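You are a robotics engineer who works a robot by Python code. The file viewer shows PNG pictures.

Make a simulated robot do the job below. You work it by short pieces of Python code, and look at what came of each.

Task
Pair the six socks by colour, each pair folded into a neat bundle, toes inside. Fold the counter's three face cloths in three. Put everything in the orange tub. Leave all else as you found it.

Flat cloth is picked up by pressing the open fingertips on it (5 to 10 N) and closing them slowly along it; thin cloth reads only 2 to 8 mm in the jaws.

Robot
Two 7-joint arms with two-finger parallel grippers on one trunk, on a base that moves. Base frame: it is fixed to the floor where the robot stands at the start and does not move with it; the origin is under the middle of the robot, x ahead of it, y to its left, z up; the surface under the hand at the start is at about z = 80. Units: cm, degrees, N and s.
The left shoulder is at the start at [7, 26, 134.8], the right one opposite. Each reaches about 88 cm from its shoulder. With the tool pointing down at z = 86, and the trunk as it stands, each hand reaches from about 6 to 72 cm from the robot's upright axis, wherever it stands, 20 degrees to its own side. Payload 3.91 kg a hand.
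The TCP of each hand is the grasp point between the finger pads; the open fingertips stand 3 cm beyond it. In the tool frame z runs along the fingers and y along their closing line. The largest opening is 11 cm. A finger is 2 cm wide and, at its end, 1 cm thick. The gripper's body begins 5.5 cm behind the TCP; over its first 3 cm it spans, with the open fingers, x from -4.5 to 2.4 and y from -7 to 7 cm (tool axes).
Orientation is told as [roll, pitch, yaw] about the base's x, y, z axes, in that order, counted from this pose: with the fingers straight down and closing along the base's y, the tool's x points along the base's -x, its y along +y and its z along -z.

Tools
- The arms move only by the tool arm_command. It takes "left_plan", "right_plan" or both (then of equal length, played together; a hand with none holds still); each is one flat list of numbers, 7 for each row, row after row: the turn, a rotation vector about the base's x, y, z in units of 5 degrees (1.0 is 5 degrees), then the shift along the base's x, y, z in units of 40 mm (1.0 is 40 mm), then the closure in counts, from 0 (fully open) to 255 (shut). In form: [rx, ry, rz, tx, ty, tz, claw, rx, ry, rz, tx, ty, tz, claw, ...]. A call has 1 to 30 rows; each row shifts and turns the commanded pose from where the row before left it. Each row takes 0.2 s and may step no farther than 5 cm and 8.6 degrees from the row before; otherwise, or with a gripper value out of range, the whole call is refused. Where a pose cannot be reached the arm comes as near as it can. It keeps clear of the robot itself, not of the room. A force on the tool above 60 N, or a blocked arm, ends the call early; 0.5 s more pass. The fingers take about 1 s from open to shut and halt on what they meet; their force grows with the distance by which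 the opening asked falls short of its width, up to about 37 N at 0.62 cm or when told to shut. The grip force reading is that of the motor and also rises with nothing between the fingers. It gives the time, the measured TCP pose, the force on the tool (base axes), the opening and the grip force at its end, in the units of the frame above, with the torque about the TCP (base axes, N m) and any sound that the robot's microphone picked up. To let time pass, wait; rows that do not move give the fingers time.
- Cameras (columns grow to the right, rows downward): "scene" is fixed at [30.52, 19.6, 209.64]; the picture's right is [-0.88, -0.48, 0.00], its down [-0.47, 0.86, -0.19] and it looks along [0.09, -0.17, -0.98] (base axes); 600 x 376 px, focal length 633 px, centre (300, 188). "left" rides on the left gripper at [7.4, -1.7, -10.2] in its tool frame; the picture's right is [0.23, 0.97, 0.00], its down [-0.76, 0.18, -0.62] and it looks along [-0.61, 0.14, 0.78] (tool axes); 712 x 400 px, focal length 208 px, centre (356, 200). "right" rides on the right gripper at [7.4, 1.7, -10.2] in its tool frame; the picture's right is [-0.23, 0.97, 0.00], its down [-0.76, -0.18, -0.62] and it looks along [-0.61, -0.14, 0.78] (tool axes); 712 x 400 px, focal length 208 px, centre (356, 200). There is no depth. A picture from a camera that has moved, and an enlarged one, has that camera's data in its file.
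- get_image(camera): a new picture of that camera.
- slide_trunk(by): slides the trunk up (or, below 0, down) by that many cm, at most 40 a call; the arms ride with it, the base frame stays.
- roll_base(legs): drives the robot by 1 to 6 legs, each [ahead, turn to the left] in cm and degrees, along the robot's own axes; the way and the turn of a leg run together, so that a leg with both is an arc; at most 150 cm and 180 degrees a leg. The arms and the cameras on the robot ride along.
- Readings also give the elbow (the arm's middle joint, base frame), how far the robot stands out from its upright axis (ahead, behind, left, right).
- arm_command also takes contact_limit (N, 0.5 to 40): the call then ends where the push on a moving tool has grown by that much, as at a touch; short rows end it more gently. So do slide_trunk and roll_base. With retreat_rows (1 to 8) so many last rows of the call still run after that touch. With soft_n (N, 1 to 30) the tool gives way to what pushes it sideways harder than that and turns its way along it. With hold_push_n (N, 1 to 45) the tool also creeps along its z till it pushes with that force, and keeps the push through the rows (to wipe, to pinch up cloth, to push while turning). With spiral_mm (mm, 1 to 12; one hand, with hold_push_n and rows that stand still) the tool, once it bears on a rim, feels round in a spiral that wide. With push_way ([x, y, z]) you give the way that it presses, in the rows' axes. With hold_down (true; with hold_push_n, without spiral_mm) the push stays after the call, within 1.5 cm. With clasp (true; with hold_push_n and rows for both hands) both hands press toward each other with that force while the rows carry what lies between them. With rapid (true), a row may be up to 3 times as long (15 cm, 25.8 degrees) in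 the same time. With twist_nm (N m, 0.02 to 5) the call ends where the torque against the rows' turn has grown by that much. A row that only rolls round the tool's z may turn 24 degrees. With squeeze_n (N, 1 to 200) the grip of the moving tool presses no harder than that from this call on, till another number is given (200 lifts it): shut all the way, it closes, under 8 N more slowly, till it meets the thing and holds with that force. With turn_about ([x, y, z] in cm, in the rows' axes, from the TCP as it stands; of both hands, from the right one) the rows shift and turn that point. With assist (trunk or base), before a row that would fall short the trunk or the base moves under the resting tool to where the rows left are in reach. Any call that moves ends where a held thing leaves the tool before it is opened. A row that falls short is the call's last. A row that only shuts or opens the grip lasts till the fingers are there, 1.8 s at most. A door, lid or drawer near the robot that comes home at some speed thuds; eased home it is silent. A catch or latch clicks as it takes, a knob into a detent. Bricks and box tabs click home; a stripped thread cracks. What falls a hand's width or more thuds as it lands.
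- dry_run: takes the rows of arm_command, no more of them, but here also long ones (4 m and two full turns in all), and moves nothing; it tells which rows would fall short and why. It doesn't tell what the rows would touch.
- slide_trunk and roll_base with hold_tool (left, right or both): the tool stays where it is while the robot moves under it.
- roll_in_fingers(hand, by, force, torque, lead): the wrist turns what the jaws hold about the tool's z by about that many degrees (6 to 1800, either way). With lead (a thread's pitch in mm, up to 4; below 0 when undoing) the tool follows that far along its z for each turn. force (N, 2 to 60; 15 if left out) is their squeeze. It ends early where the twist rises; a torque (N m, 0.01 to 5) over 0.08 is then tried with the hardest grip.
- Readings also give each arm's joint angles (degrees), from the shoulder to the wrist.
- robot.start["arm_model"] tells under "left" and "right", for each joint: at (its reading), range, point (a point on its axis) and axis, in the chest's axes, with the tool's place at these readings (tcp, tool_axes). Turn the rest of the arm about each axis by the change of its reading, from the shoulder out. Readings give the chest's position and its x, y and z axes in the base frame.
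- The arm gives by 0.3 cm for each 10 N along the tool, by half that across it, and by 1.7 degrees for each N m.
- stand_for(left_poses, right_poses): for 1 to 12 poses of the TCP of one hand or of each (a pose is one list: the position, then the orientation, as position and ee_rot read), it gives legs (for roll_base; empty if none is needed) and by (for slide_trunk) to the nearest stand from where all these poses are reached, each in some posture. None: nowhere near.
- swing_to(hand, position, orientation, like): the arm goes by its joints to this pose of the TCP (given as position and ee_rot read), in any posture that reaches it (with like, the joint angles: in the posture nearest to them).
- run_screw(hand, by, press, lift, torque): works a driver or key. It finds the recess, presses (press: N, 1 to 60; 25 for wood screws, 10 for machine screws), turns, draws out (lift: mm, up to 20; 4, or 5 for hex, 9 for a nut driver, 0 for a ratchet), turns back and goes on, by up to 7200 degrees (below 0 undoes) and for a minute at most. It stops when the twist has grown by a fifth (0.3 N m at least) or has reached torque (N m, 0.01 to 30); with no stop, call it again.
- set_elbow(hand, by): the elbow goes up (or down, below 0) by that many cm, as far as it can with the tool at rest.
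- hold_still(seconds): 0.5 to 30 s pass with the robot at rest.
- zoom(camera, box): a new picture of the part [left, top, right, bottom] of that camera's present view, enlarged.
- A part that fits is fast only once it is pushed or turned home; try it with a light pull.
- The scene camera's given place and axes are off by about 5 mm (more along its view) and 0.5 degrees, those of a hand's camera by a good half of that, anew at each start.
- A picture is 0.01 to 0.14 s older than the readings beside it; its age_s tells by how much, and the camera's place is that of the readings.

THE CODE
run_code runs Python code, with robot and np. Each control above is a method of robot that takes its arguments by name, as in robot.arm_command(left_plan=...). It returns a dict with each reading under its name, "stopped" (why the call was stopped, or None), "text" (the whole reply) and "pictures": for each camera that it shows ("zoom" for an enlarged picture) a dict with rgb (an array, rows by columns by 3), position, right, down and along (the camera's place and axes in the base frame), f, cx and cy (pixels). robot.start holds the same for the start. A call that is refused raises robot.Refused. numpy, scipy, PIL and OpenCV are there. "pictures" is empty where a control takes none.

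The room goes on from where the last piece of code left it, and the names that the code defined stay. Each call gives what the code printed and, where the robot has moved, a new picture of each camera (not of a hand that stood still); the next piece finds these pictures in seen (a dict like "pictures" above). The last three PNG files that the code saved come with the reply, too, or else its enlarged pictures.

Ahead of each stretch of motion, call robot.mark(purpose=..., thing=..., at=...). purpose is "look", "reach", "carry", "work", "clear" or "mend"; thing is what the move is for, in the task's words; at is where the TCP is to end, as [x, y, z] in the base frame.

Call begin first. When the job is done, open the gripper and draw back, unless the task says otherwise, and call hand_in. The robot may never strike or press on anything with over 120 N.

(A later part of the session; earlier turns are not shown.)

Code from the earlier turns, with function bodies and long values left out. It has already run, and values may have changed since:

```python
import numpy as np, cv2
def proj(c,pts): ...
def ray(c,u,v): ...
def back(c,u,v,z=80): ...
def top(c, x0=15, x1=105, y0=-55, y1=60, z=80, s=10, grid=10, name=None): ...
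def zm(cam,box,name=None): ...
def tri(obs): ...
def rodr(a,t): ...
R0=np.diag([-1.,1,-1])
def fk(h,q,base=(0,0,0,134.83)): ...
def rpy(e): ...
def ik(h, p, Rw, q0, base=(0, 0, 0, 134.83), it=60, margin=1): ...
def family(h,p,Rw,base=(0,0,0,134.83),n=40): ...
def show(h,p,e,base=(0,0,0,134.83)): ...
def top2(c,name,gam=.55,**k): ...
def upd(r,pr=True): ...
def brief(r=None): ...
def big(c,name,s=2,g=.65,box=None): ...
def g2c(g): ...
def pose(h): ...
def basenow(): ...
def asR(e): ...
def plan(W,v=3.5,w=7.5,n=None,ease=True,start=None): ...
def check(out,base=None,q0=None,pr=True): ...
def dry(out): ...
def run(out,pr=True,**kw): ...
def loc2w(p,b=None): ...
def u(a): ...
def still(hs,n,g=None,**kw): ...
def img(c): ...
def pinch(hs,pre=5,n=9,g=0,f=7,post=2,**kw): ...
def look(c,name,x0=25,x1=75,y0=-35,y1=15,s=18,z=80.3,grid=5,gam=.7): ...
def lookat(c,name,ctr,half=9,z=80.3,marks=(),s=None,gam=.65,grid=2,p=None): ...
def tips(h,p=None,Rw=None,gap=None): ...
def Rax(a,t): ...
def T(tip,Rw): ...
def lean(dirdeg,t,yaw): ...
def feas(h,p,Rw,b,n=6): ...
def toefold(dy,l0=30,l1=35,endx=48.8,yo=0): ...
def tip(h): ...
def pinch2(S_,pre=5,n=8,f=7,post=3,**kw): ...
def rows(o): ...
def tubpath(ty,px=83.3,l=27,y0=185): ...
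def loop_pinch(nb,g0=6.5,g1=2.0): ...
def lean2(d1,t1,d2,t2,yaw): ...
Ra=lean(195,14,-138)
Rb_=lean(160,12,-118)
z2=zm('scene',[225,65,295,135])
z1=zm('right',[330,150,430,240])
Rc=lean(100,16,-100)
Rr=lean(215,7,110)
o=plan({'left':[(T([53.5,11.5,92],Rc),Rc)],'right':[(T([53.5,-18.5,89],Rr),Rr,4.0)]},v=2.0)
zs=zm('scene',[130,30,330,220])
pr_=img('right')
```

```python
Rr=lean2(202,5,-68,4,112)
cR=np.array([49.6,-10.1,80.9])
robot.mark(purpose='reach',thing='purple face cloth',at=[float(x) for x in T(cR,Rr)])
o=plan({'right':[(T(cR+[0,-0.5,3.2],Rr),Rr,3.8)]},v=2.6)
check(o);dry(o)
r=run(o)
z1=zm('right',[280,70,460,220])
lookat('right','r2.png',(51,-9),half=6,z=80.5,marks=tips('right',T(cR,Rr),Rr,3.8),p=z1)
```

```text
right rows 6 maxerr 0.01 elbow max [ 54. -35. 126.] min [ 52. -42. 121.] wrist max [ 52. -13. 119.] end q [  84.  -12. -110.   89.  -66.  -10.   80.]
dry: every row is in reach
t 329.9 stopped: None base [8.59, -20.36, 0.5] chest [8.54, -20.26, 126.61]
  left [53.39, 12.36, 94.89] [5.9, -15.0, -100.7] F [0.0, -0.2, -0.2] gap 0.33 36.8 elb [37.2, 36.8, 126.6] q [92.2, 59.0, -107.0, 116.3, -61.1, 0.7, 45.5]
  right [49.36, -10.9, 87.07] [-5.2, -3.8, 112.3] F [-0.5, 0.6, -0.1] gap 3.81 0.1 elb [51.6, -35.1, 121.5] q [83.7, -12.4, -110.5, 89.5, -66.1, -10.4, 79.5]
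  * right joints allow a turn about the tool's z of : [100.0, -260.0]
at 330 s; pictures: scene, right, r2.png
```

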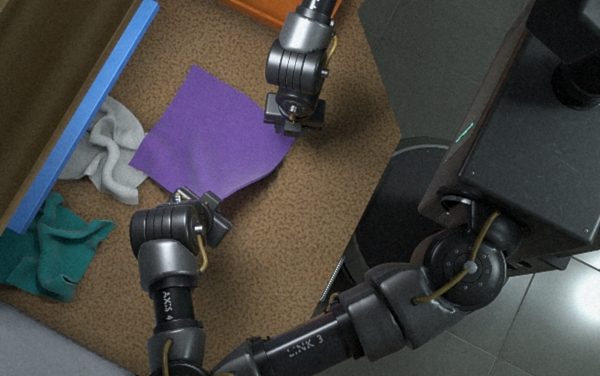

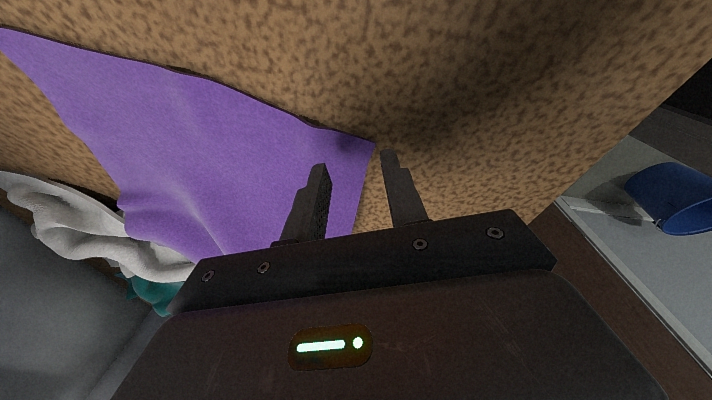

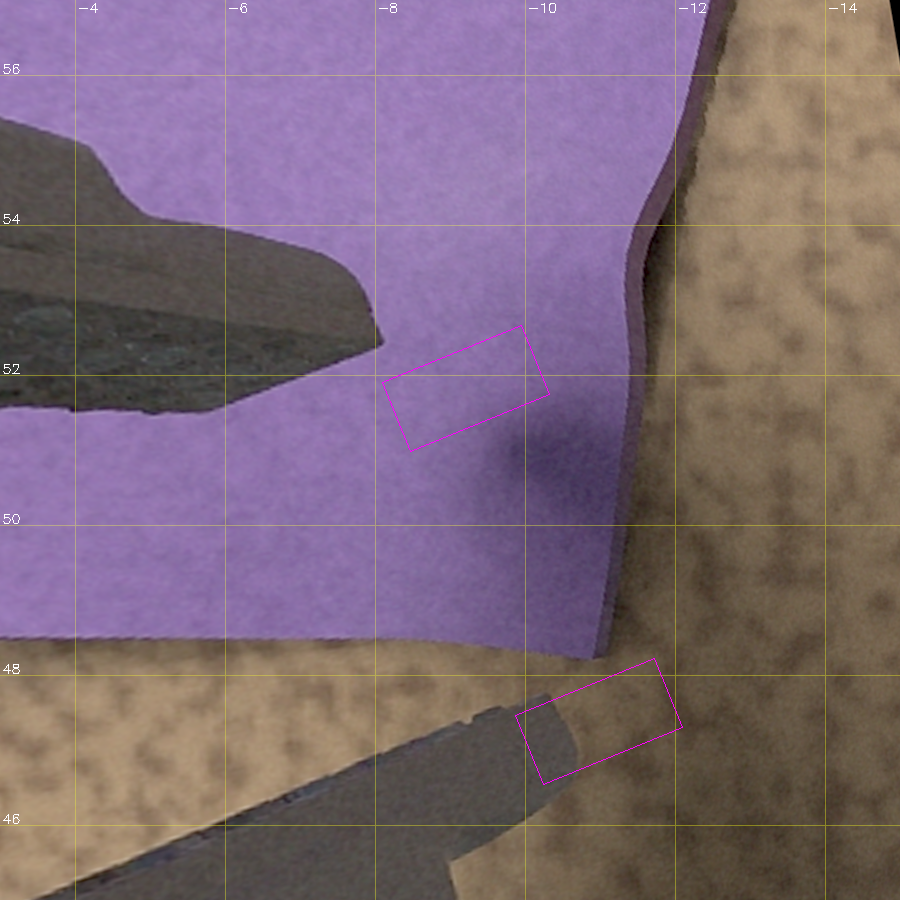

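```python
cR=np.array([49.35,-10.05,80.9])
o=plan({'right':[(T(cR,Rr),Rr,3.8)]},v=2)
r=run(o,pr=False)
r=pinch2({'right':1.35*u(22)},pre=4,n=7,f=7,post=3,push_way=[0,0,-1])
print(tip('right'),tip('left'),np.linalg.norm(tip('right')-tip('left')))
z1=zm('right',[260,70,460,240]);big(z1,'z1.png',1.5,g=.6)
z2=zm('left',[270,80,470,240]);big(z2,'z2.png',1.5,g=.6)
```

```text
t 334.2 stopped: None base [8.59, -20.36, 0.5] chest [8.44, -20.3, 126.61]
  left [53.31, 12.33, 94.91] [5.9, -15.0, -100.7] F [-0.2, -0.5, -0.4] gap 0.33 37.2 elb [37.2, 36.8, 126.5] q [92.2, 59.0, -107.0, 116.3, -61.1, 0.7, 45.5]
  right [50.34, -9.87, 83.32] [-5.1, -4.2, 112.1] F [-3.4, 0.1, 5.7] gap 0.51 8.9 elb [50.7, -34.1, 118.7] q [79.3, -14.1, -113.1, 81.0, -62.7, -10.8, 73.5]
  * left_mean force : [0.13, -0.43, -0.55]
  * right_mean force : [-3.55, -0.23, 7.15]
  * right joints allow a turn about the tool's z of : [110.0, -260.0]
[50.50475463 -9.56690149 80.33990148] [53.46961727 11.51382938 92.02757258] 24.285577620126286
at 334 s; pictures: scene, right, z1.png, z2.png
```

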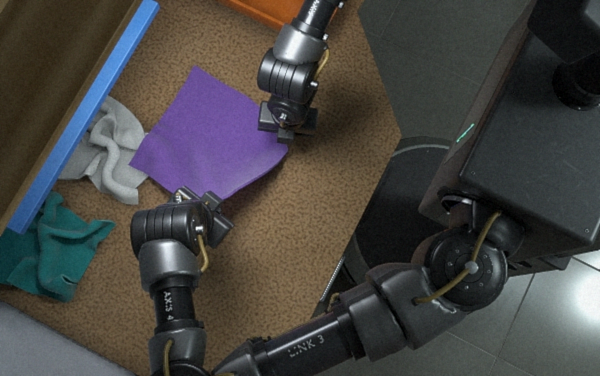

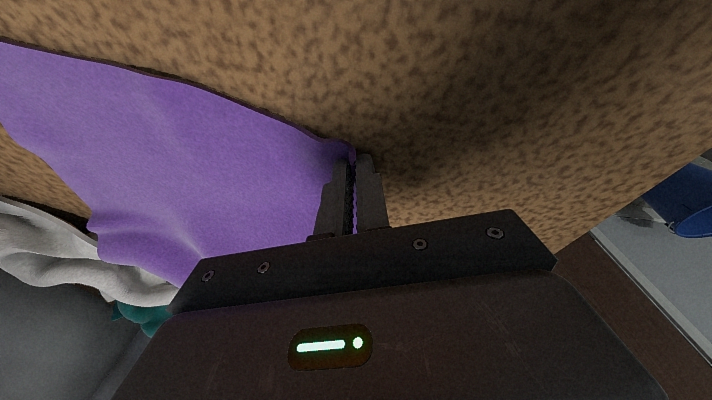

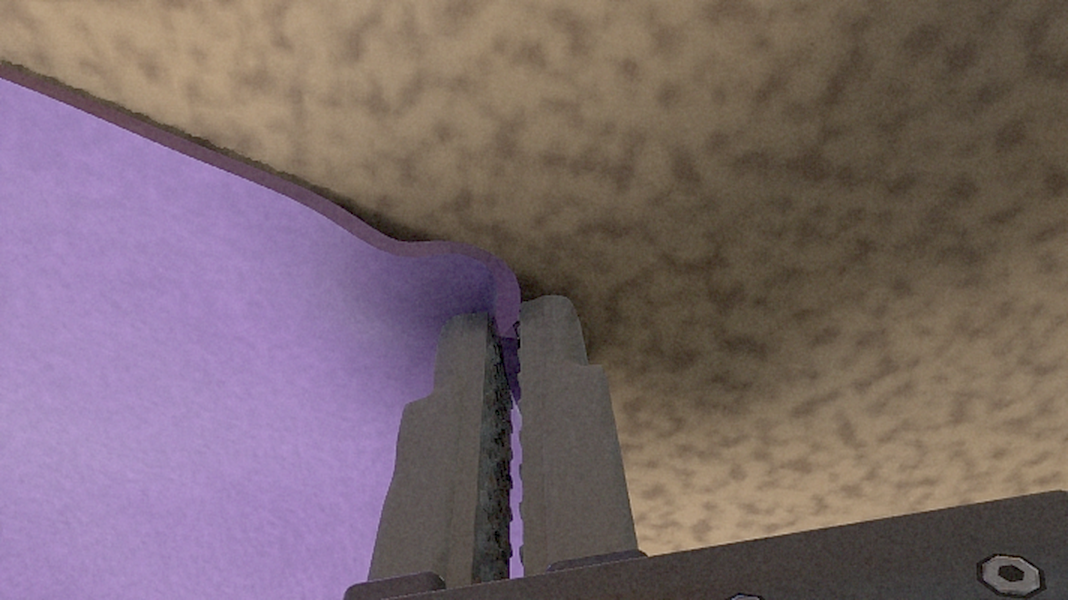

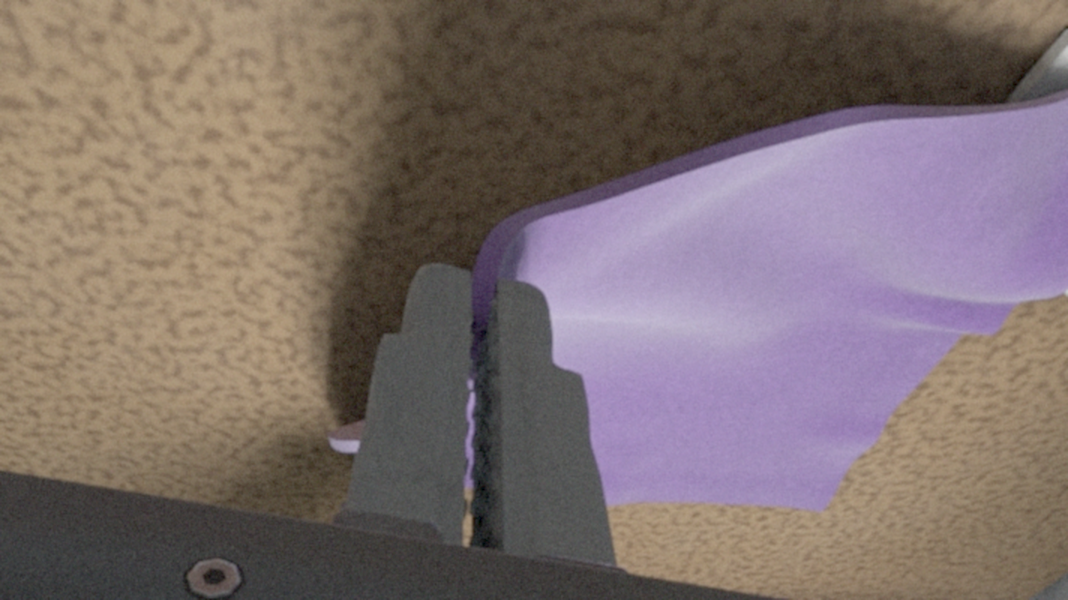

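```python
print(back(zs,365/1.6,109/1.6,80.5),back(zs,693/1.6,341/1.6,80.5),np.linalg.norm(back(zs,365/1.6,109/1.6,80.5)-back(zs,693/1.6,341/1.6,80.5)))
def two(x,yc,z,sep,fwd,out,toe=0,rot=0):
    """tips of both hands; fwd: lean of the tops toward +x, out: lean outward"""
    c=np.array([x,yc,z],float);e=u(90+rot)
    Rl_=lean2(rot,fwd,90+rot,out,-90-toe+rot);Rr_=lean2(rot,fwd,-90+rot,out,90+toe+rot)
    return (T(c+e*sep/2,Rl_),Rl_),(T(c-e*sep/2,Rr_),Rr_)
def W2(L,g=None):
    return {'left':[l[0]+((g[i],) if g else ()) for i,l in enumerate(L)],'right':[l[1]+((g[i],) if g else ()) for i,l in enumerate(L)]}
sep=23.8;yc=-7
L=[two(49,-3.5,91,sep,-7,15,8),two(44.5,yc,89.5,sep,-8,16,3),two(40,yc,84.5,sep,-8,16,0)]
o=plan(W2(L),v=2.4)
check(o);dry(o)
pl_,pr2=o['left'],o['right']
for i in range(len(pl_[0])):
    a=pl_[0][i]+(pl_[1][i].as_matrix()@R0)[:,2]*3;b=pr2[0][i]+(pr2[1][i].as_matrix()@R0)[:,2]*3
    print(a.round(1),b.round(1),np.linalg.norm(a-b).round(1))
```

```text
[ 75.76859845 -14.97304923  80.5       ] [ 48.26093786 -11.43173645  80.5       ] 27.73467662163159
left rows 12 maxerr 0.01 elbow max [ 38.  37. 127.] min [ 37.  36. 119.] wrist max [ 52.  20. 121.] end q [  74.   57. -112.  139.  -51.  -34.   66.]
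right rows 12 maxerr 0.02 elbow max [ 53. -34. 124.] min [ 51. -46. 117.] wrist max [ 50. -12. 120.] end q [  78.    1. -111.  126.  -69.  -38.  120.]
dry: every row is in reach
[53.5 11.5 92. ] [50.5 -9.6 80.3] 24.3
[53.3 11.5 92. ] [ 50.5 -10.   81.8] 23.9
[52.9 11.2 92. ] [ 50.4 -10.8  84.5] 23.4
[52.2 10.7 91.8] [ 50.2 -11.9  87.3] 23.1
[51.2 10.  91.6] [ 49.9 -13.   89.3] 23.2
[50.1  9.2 91.3] [ 49.5 -14.2  90.6] 23.5
[48.9  8.3 91. ] [ 49.  -15.5  91. ] 23.8
[47.2  6.7 90.5] [ 47.5 -17.2  90.6] 23.9
[45.3  5.1 89.9] [ 45.3 -18.7  89.9] 23.8
[43.5  4.9 88.8] [ 43.5 -18.9  88.8] 23.8
[41.9  4.9 87.2] [ 41.9 -18.9  87.2] 23.8
[40.6  4.9 85.4] [ 40.6 -18.9  85.4] 23.8
[40.   4.9 84.5] [ 40.  -18.9  84.5] 23.8
at 334 s; pictures: scene
```

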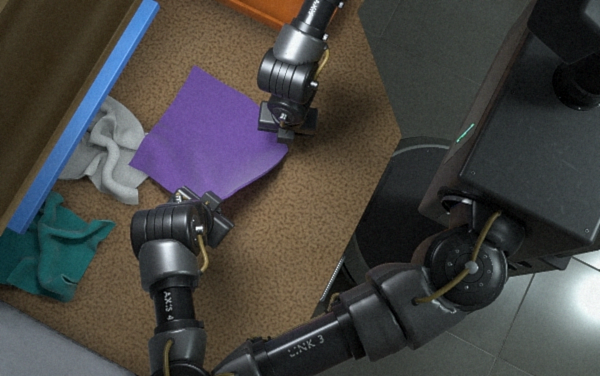

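```python
robot.mark(purpose='work',thing='purple face cloth',at=[39.6,-19.7,87.3])
r=run(o)
zs=zm('scene',[180,30,400,250]);big(zs,'s2.png',1.6)
lookat('scene','p.png',(52,-6),half=18,z=80.5,p=zs,s=25)
```

```text
t 337.1 stopped: None base [8.59, -20.36, 0.5] chest [8.55, -20.29, 126.61]
  left [39.7, 5.83, 87.32] [7.9, -16.0, -91.2] F [-0.1, 0.4, 0.0] gap 0.33 37.0 elb [36.6, 36.4, 119.3] q [74.0, 57.9, -111.6, 139.1, -50.9, -34.0, 65.7]
  right [39.71, -19.71, 87.07] [-8.1, -15.8, 91.5] F [0.1, 0.7, 0.0] gap 0.48 8.2 elb [52.3, -44.0, 117.0] q [77.0, 1.2, -110.8, 125.3, -69.5, -37.9, 119.0]
  * left joints allow a turn about the tool's z of : [240.0, -100.0]
  * right joints allow a turn about the tool's z of : [50.0, -290.0]
at 337 s; pictures: scene, right, left, s2.png, p.png
```

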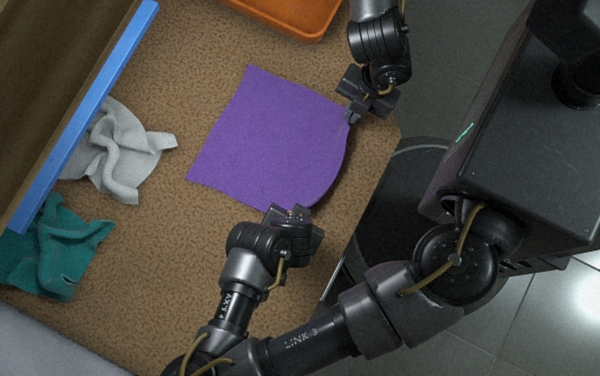

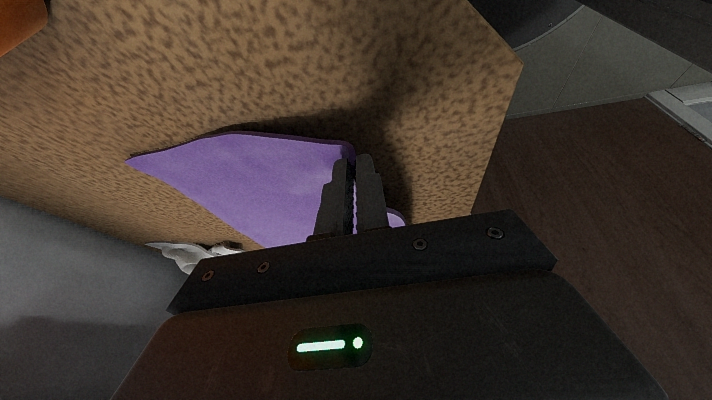

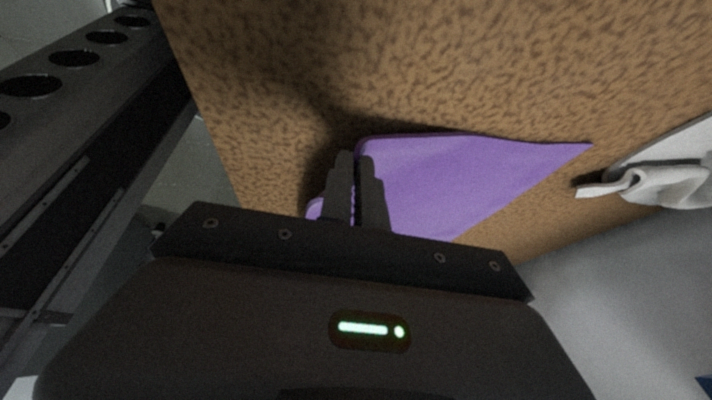

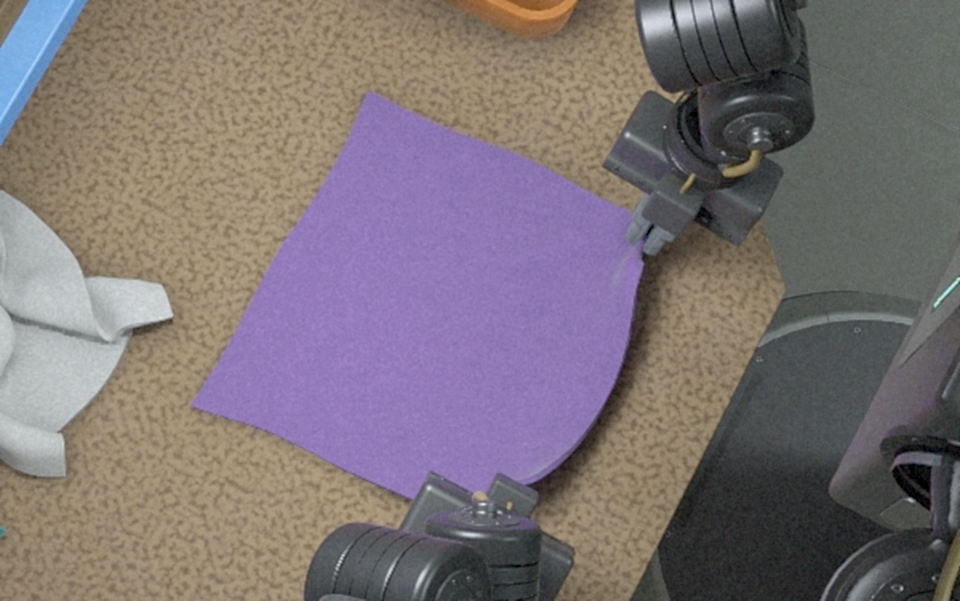

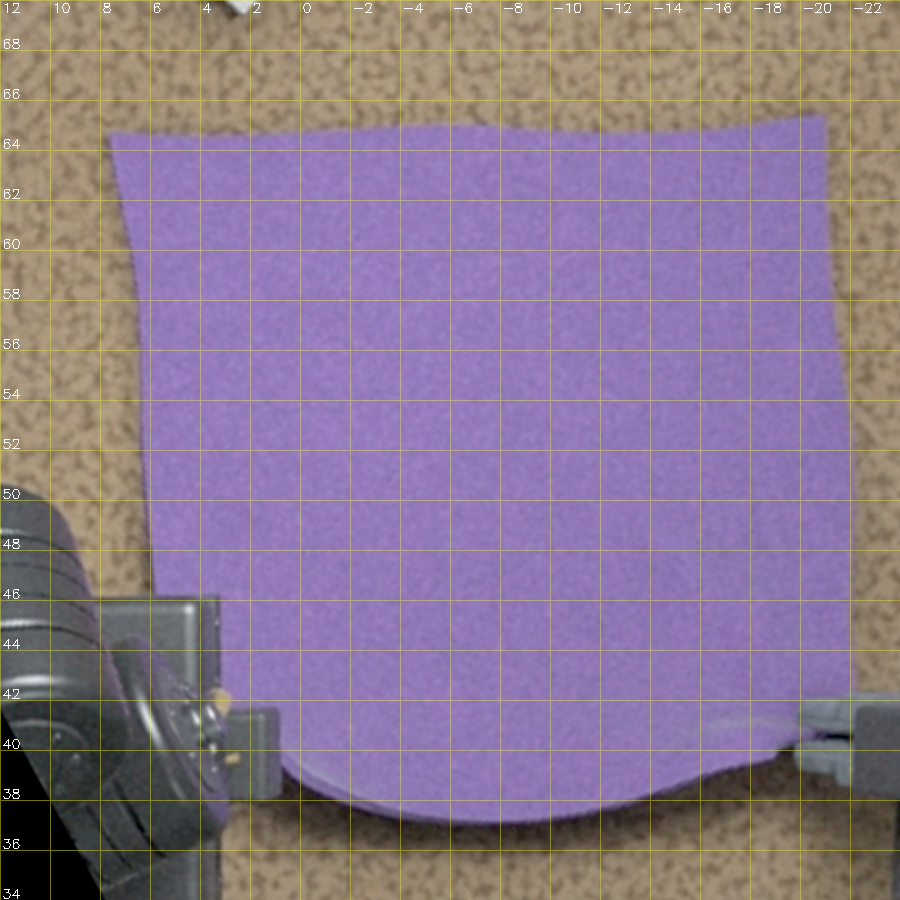

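```python
sep=24.9;yc=-6.8
robot.mark(purpose='work',thing='purple face cloth',at=[52.4,-20,84.8])
L=[two(41.8,yc,87.0,sep,0,17),two(46.3,yc,88.3,sep,12,18),two(50.0,yc,86.0,sep,18,18),two(51.8,yc,82.3,sep,15,17)]
o=plan(W2(L),v=1.7,w=5)
check(o);dry(o)
r=run(o,squeeze_n=200)
zs=zm('scene',[180,30,400,250]);big(zs,'s2.png',1.6)
z1=zm('right',[200,60,500,260]);big(z1,'z1.png',1.5,g=.6)
z2=zm('left',[220,60,520,260]);big(z2,'z2.png',1.5,g=.6)
```

```text
left rows 12 maxerr 0.01 elbow max [ 45.  36. 124.] min [ 37.  29. 119.] wrist max [ 58.  15. 116.] end q [  81.   42. -112.   97.  -59.   13.   54.]
right rows 12 maxerr 0.01 elbow max [ 53. -44. 120.] min [ 52. -51. 117.] wrist max [ 59. -24. 116.] end q [  77.    9. -105.   87.  -59.    7.   78.]
dry: every row is in reach
t 340.0 stopped: None base [8.59, -20.36, 0.5] chest [8.52, -20.27, 126.62]
  left [52.55, 6.4, 85.03] [-15.3, -16.5, -87.4] F [-0.2, 0.0, -0.1] gap 0.33 36.2 elb [44.7, 29.2, 120.9] q [81.1, 42.1, -111.3, 97.4, -58.8, 11.9, 54.3]
  right [52.59, -20.05, 85.11] [15.4, -16.9, 87.4] F [-0.2, 0.4, -0.3] gap 0.45 7.9 elb [52.4, -49.0, 117.5] q [77.3, 9.0, -105.0, 87.1, -58.8, 6.5, 77.9]
  * left joints allow a turn about the tool's z of : [230.0, -120.0]
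  * right joints allow a turn about the tool's z of : [100.0, -270.0]
at 340 s; pictures: scene, right, left, s2.png, z1.png, z2.png
```

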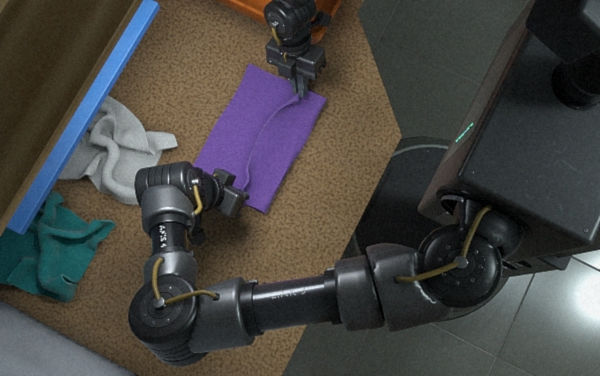

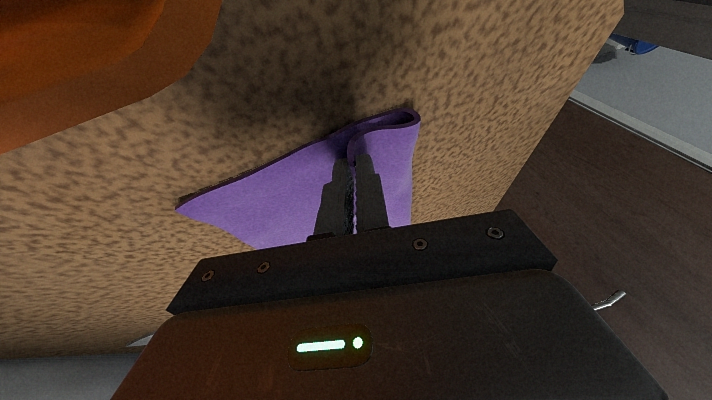

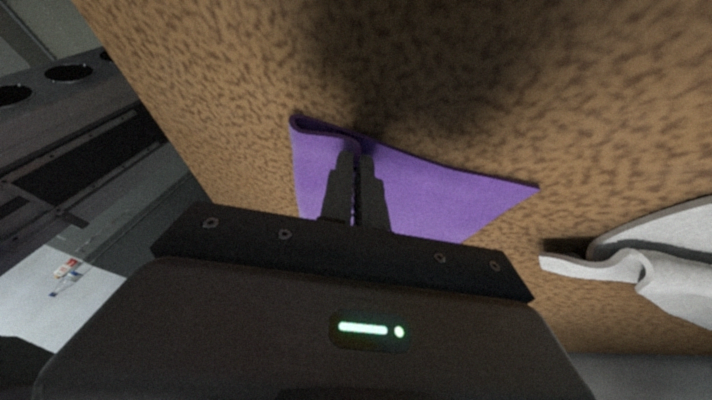

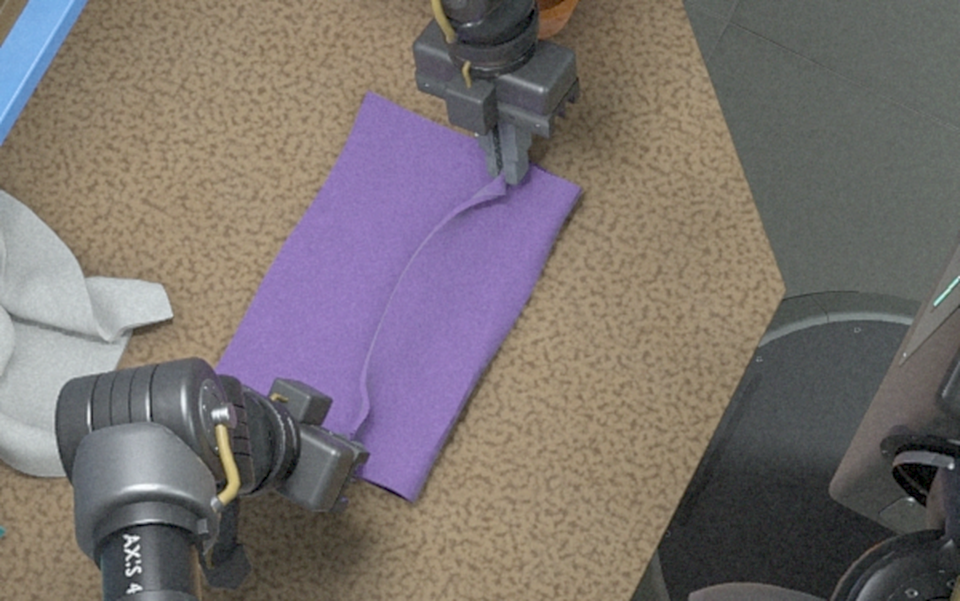

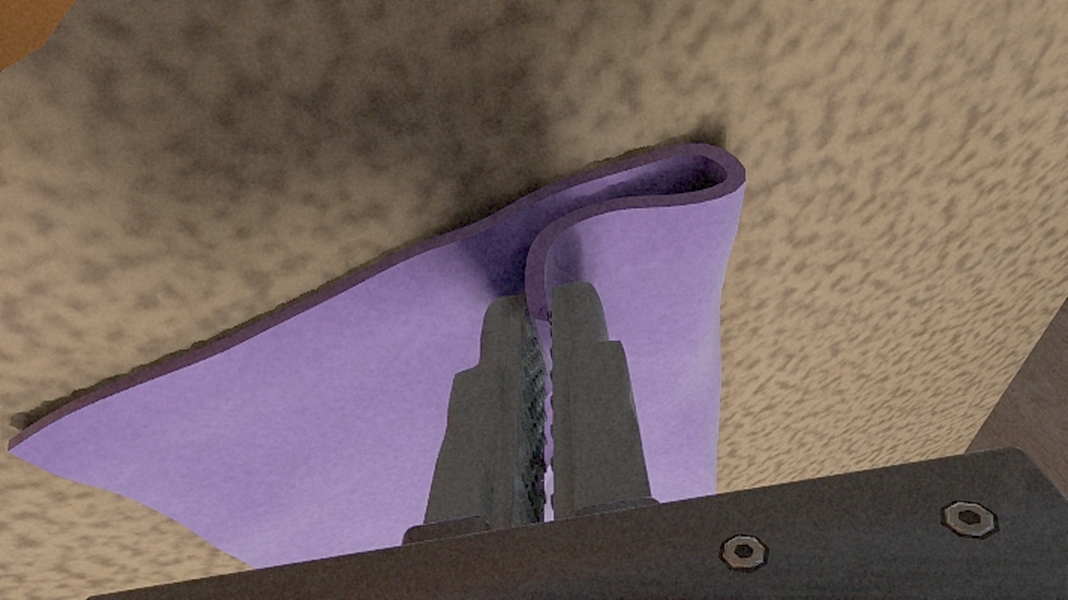

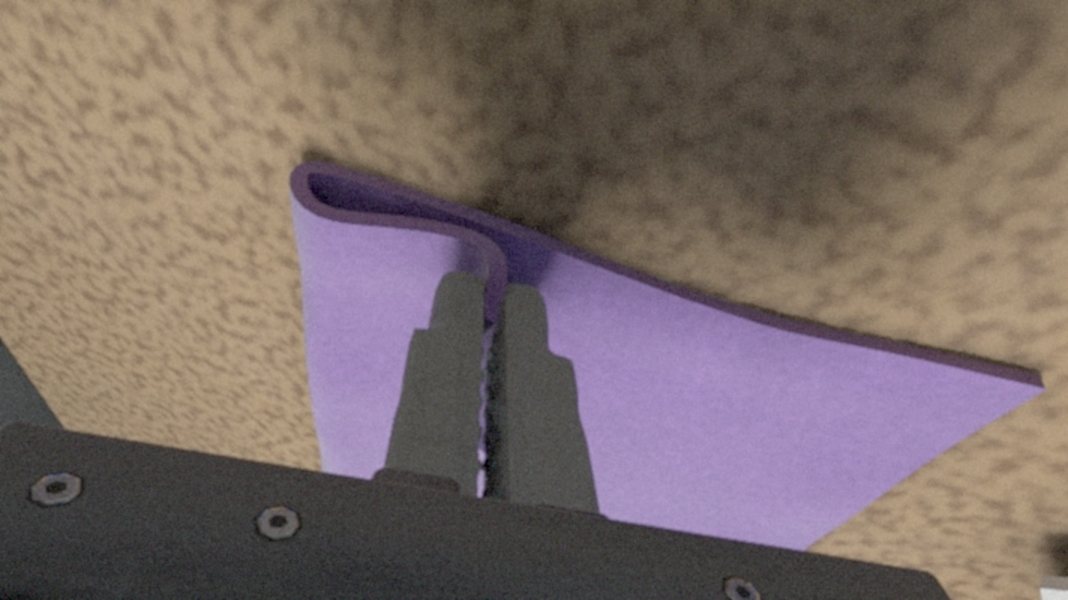

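```python
lookat('scene','p.png',(54,-6),half=17,z=81,p=zs,s=26)
```

```text
at 340 s; pictures: p.png
```

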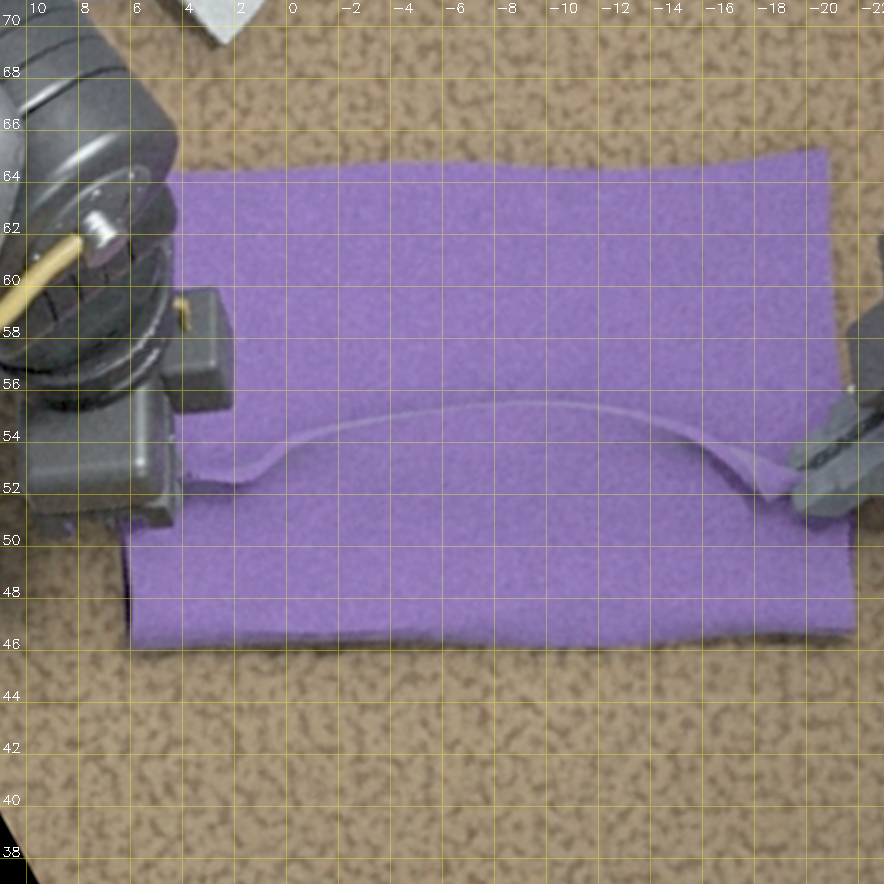

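```python
L=[two(50.8,yc,82.1,sep,13,16)]
r=run(plan(W2(L),n=2,ease=False),pr=False)
robot.mark(purpose='clear',thing='purple face cloth',at=[55,-20,85])
L=[two(52.3,yc,82.1,sep,11,15),two(55.8,yc,82.0,sep+.3,2,11,-5)]
o=plan(W2(L,[3.8,3.8]),v=1.0,w=4,ease=False)
cFL=np.array([63.3,7.1,80.9]);cFR=np.array([64.0,-19.6,80.9])
RFL=lean2(22,5,112,4,-68);RFR=lean2(-22,5,-112,4,68)
L1=two(52.3,yc,82.1,sep,11,15);L2=two(55.6,yc,82.0,sep+.3,2,11,-5)
o=plan(W2([L1],[3.8]),n=4,ease=False);r=run(o,pr=False)
robot.mark(purpose='reach',thing='purple face cloth',at=[float(x) for x in T(cFR,RFR)])
W={'left':[L2[0]+(3.8,),(T(cFL+[-0.3,0,3.4],RFL),RFL,3.8)],'right':[L2[1]+(3.8,),(T(cFR+[-0.3,0,3.4],RFR),RFR,3.8)]}
o=plan(W,v=1.8,w=5)
check(o);dry(o)
r=run(o)
zs=zm('scene',[180,30,400,250]);lookat('scene','p.png',(54,-6),half=17,z=81,p=zs,s=26)
z1=zm('right',[260,70,460,220]);z2=zm('left',[250,70,450,220])
lookat('right','r2.png',(63,-19),half=5,z=80.5,marks=tips('right',T(cFR,RFR),RFR,3.8),p=z1,s=60)
lookat('left','l2.png',(63,6),half=5,z=80.5,marks=tips('left',T(cFL,RFL),RFL,3.8),p=z2,s=60)
```

```text
left rows 9 maxerr 0.02 elbow max [ 48.  29. 123.] min [ 45.  24. 121.] wrist max [ 64.  13. 114.] end q [  86.   33. -111.   84.  -64.    5.   73.]
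right rows 9 maxerr 0.01 elbow max [ 53. -41. 121.] min [ 53. -49. 118.] wrist max [ 65. -22. 114.] end q [  83.   -3. -107.   63.  -68.    6.   89.]
dry: every row is in reach
t 344.8 stopped: None base [8.59, -20.36, 0.5] chest [8.54, -20.28, 126.67]
  left [63.14, 7.49, 87.24] [-5.1, -4.1, -67.7] F [-0.4, 0.2, 0.1] gap 3.75 0.0 elb [48.3, 24.3, 123.1] q [85.7, 33.3, -110.6, 83.8, -64.4, 4.9, 72.8]
  right [63.86, -19.82, 87.31] [4.8, -3.8, 68.0] F [-0.4, 0.5, -0.2] gap 3.75 0.1 elb [52.9, -41.0, 121.1] q [82.9, -3.2, -107.2, 62.2, -68.1, 6.3, 89.2]
  * left joints allow a turn about the tool's z of : [260.0, -100.0]
  * right joints allow a turn about the tool's z of : [90.0, -290.0]
at 345 s; pictures: scene, right, left, p.png, r2.png, l2.png
```

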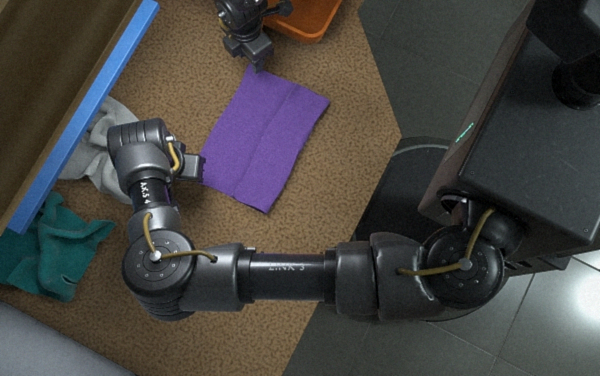

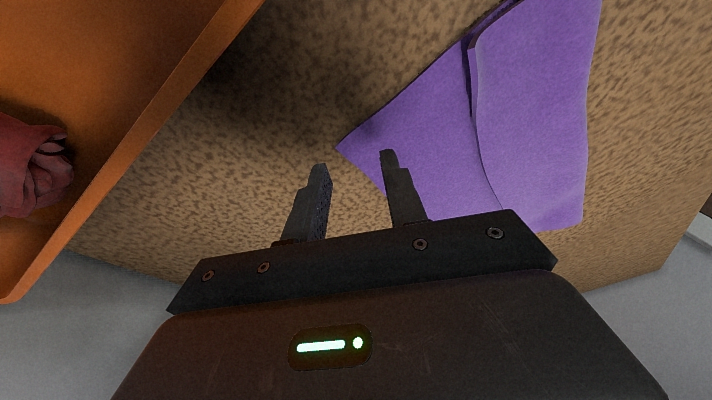

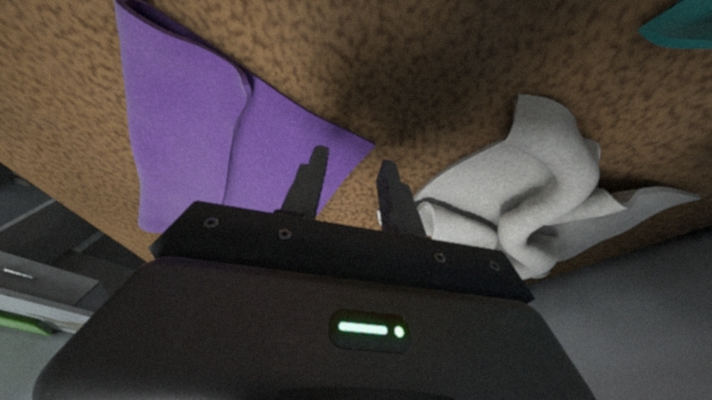

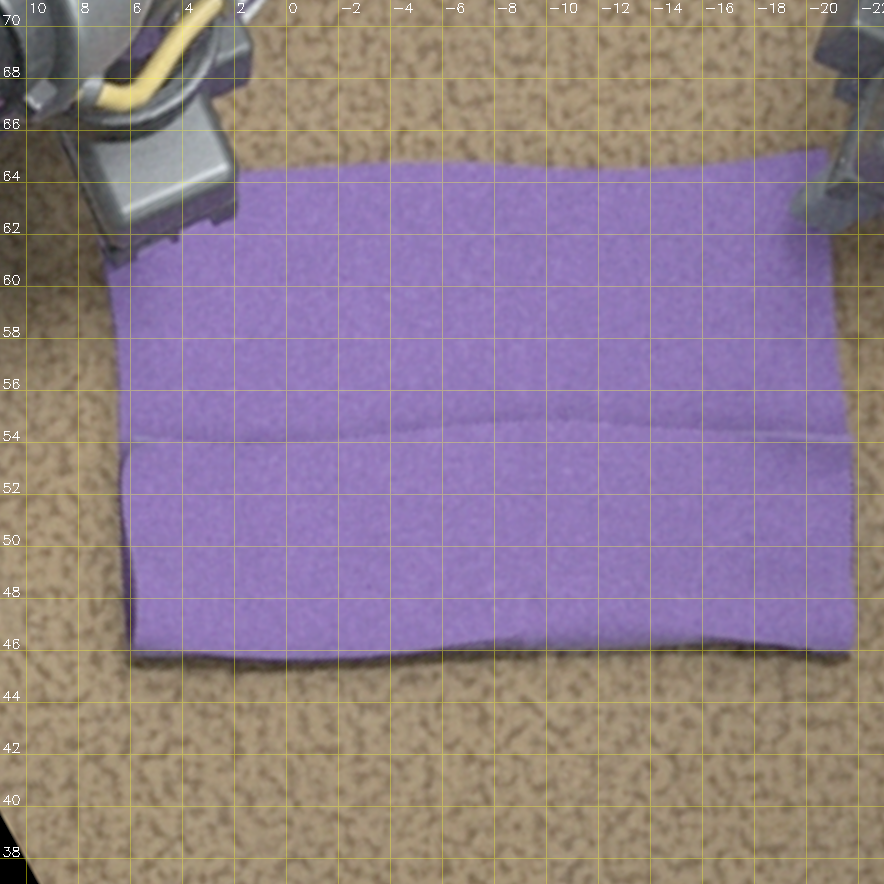

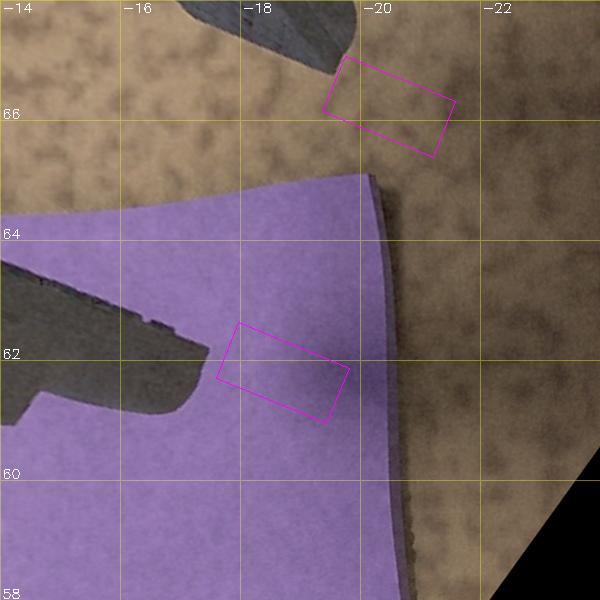

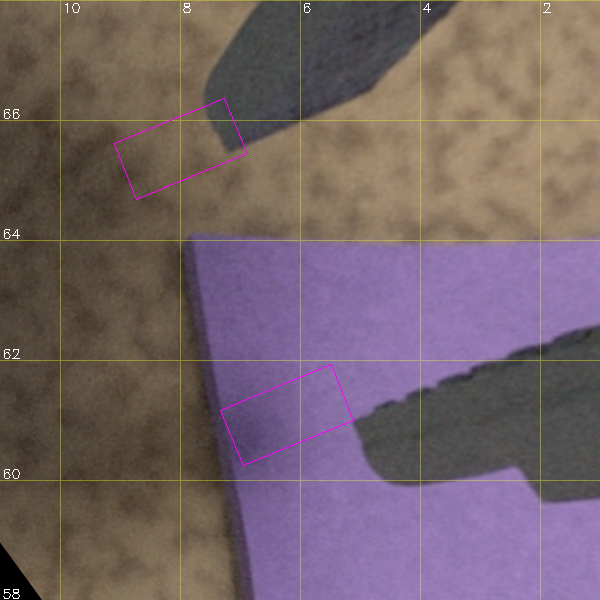

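```python
cFL=np.array([62.95,6.7,80.9]);cFR=np.array([63.9,-19.4,80.9])
o=plan({'left':[(T(cFL,RFL),RFL,3.8)],'right':[(T(cFR,RFR),RFR,3.8)]},v=2)
r=run(o,pr=False)
r=pinch2({'left':1.35*u(202),'right':1.35*u(158)},pre=4,n=7,f=7,post=3,push_way=[0,0,-1])
print(tip('right'),tip('left'),np.linalg.norm(tip('right')-tip('left')))
z1=zm('right',[260,70,460,240]);big(z1,'z1.png',1.2,g=.6)
z2=zm('left',[250,70,450,240]);big(z2,'z2.png',1.2,g=.6)
```

```text
t 349.1 stopped: None base [8.6, -20.36, 0.5] chest [8.46, -20.32, 126.67]
  left [62.0, 6.44, 83.32] [-4.7, -4.3, -67.7] F [3.0, 0.7, 6.9] gap 0.51 7.2 elb [48.2, 23.7, 120.3] q [80.9, 32.3, -110.5, 82.9, -61.2, 1.2, 72.7]
  right [62.88, -19.22, 83.3] [5.1, -3.9, 67.8] F [2.0, 0.4, 7.5] gap 0.27 36.5 elb [52.1, -40.0, 118.2] q [78.4, -4.7, -108.5, 58.6, -65.5, 4.3, 87.5]
  * left_mean force : [2.71, 0.67, 6.91]
  * right_mean force : [2.04, 0.17, 7.58]
  * left joints allow a turn about the tool's z of : [260.0, -110.0]
  * right joints allow a turn about the tool's z of : [100.0, -280.0]
[ 62.70987779 -18.93106418  80.31879646] [61.8576355   6.13931045 80.33850404] 25.084863747461604
at 349 s; pictures: scene, right, left, z1.png, z2.png
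```

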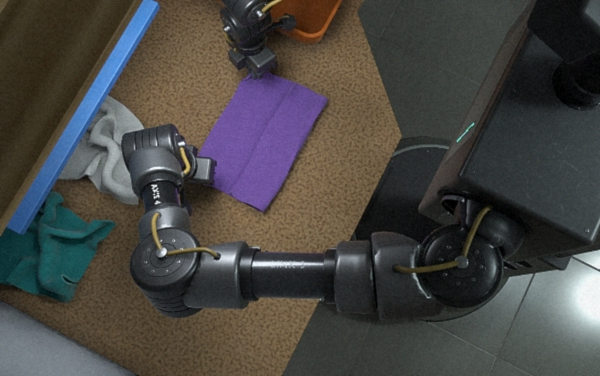

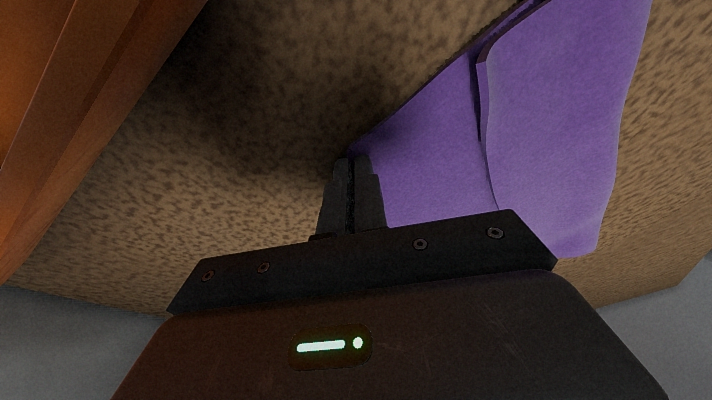

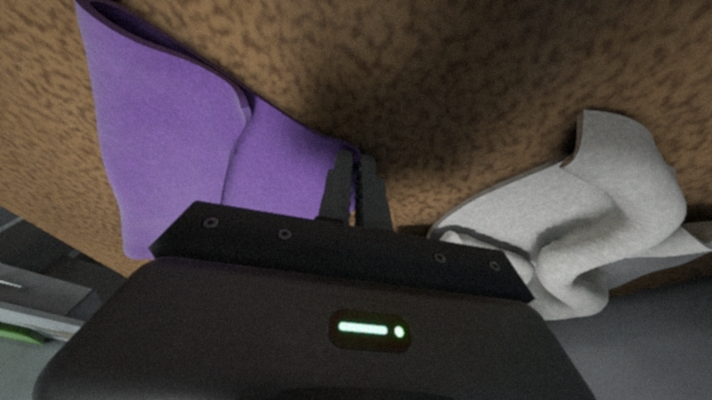

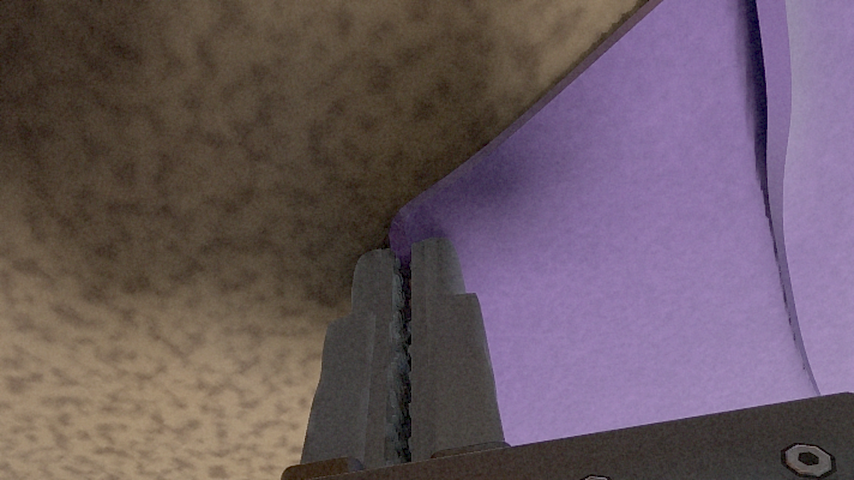

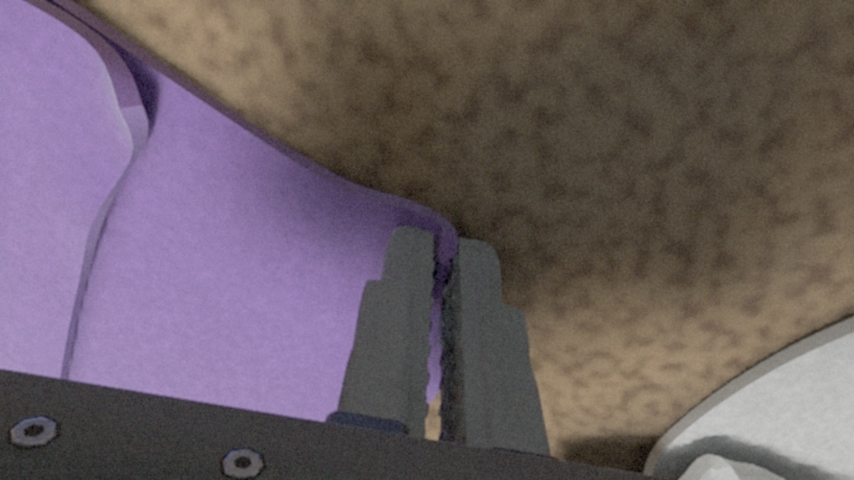

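```python
sep=25.2
robot.mark(purpose='work',thing='purple face cloth',at=[49.2,-20.5,85.6])
L=[two(61.1,-6.5,83.8,sep,6,9,-14,rot=1.5),two(58.3,-6.7,86.3,sep,2,14,-5,rot=1),two(54.5,-6.9,86.9,sep,-8,16),two(51.5,-7.1,85.4,sep,-15,17),two(49.9,-7.2,82.9,sep,-14,16)]
o=plan(W2(L),v=1.7,w=5)
check(o);dry(o)
r=run(o)
zs=zm('scene',[180,30,400,250]);lookat('scene','p.png',(52,-7),half=17,z=81.3,p=zs,s=26)
z1=zm('right',[200,60,500,260]);big(z1,'z1.png',1.5,g=.6)
z2=zm('left',[220,60,520,260]);big(z2,'z2.png',1.5,g=.6)
```

```text
left rows 13 maxerr 0.01 elbow max [ 48.  36. 124.] min [ 38.  24. 120.] wrist max [ 63.  16. 115.] end q [  75.   55. -111.  124.  -43.  -29.   54.]
right rows 13 maxerr 0.02 elbow max [ 53. -40. 121.] min [ 52. -50. 117.] wrist max [ 64. -22. 115.] end q [  77.    9. -110.  113.  -60.  -37.   97.]
dry: every row is in reach
t 352.2 stopped: None base [8.59, -20.36, 0.5] chest [8.54, -20.3, 126.58]
  left [49.03, 6.2, 85.4] [14.4, -15.4, -92.1] F [0.1, 0.1, -0.1] gap 0.48 6.4 elb [38.2, 35.2, 119.2] q [74.6, 55.0, -110.0, 124.5, -43.7, -29.9, 54.5]
  right [49.1, -20.64, 85.34] [-14.4, -15.9, 91.9] F [-0.2, 1.3, 0.0] gap 0.27 37.1 elb [52.2, -49.1, 116.7] q [76.3, 9.1, -109.4, 113.1, -60.1, -37.6, 96.5]
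  * left joints allow a turn about the tool's z of : [230.0, -110.0]
  * right joints allow a turn about the tool's z of : [80.0, -280.0]
at 352 s; pictures: scene, right, left, p.png, z1.png, z2.png
```

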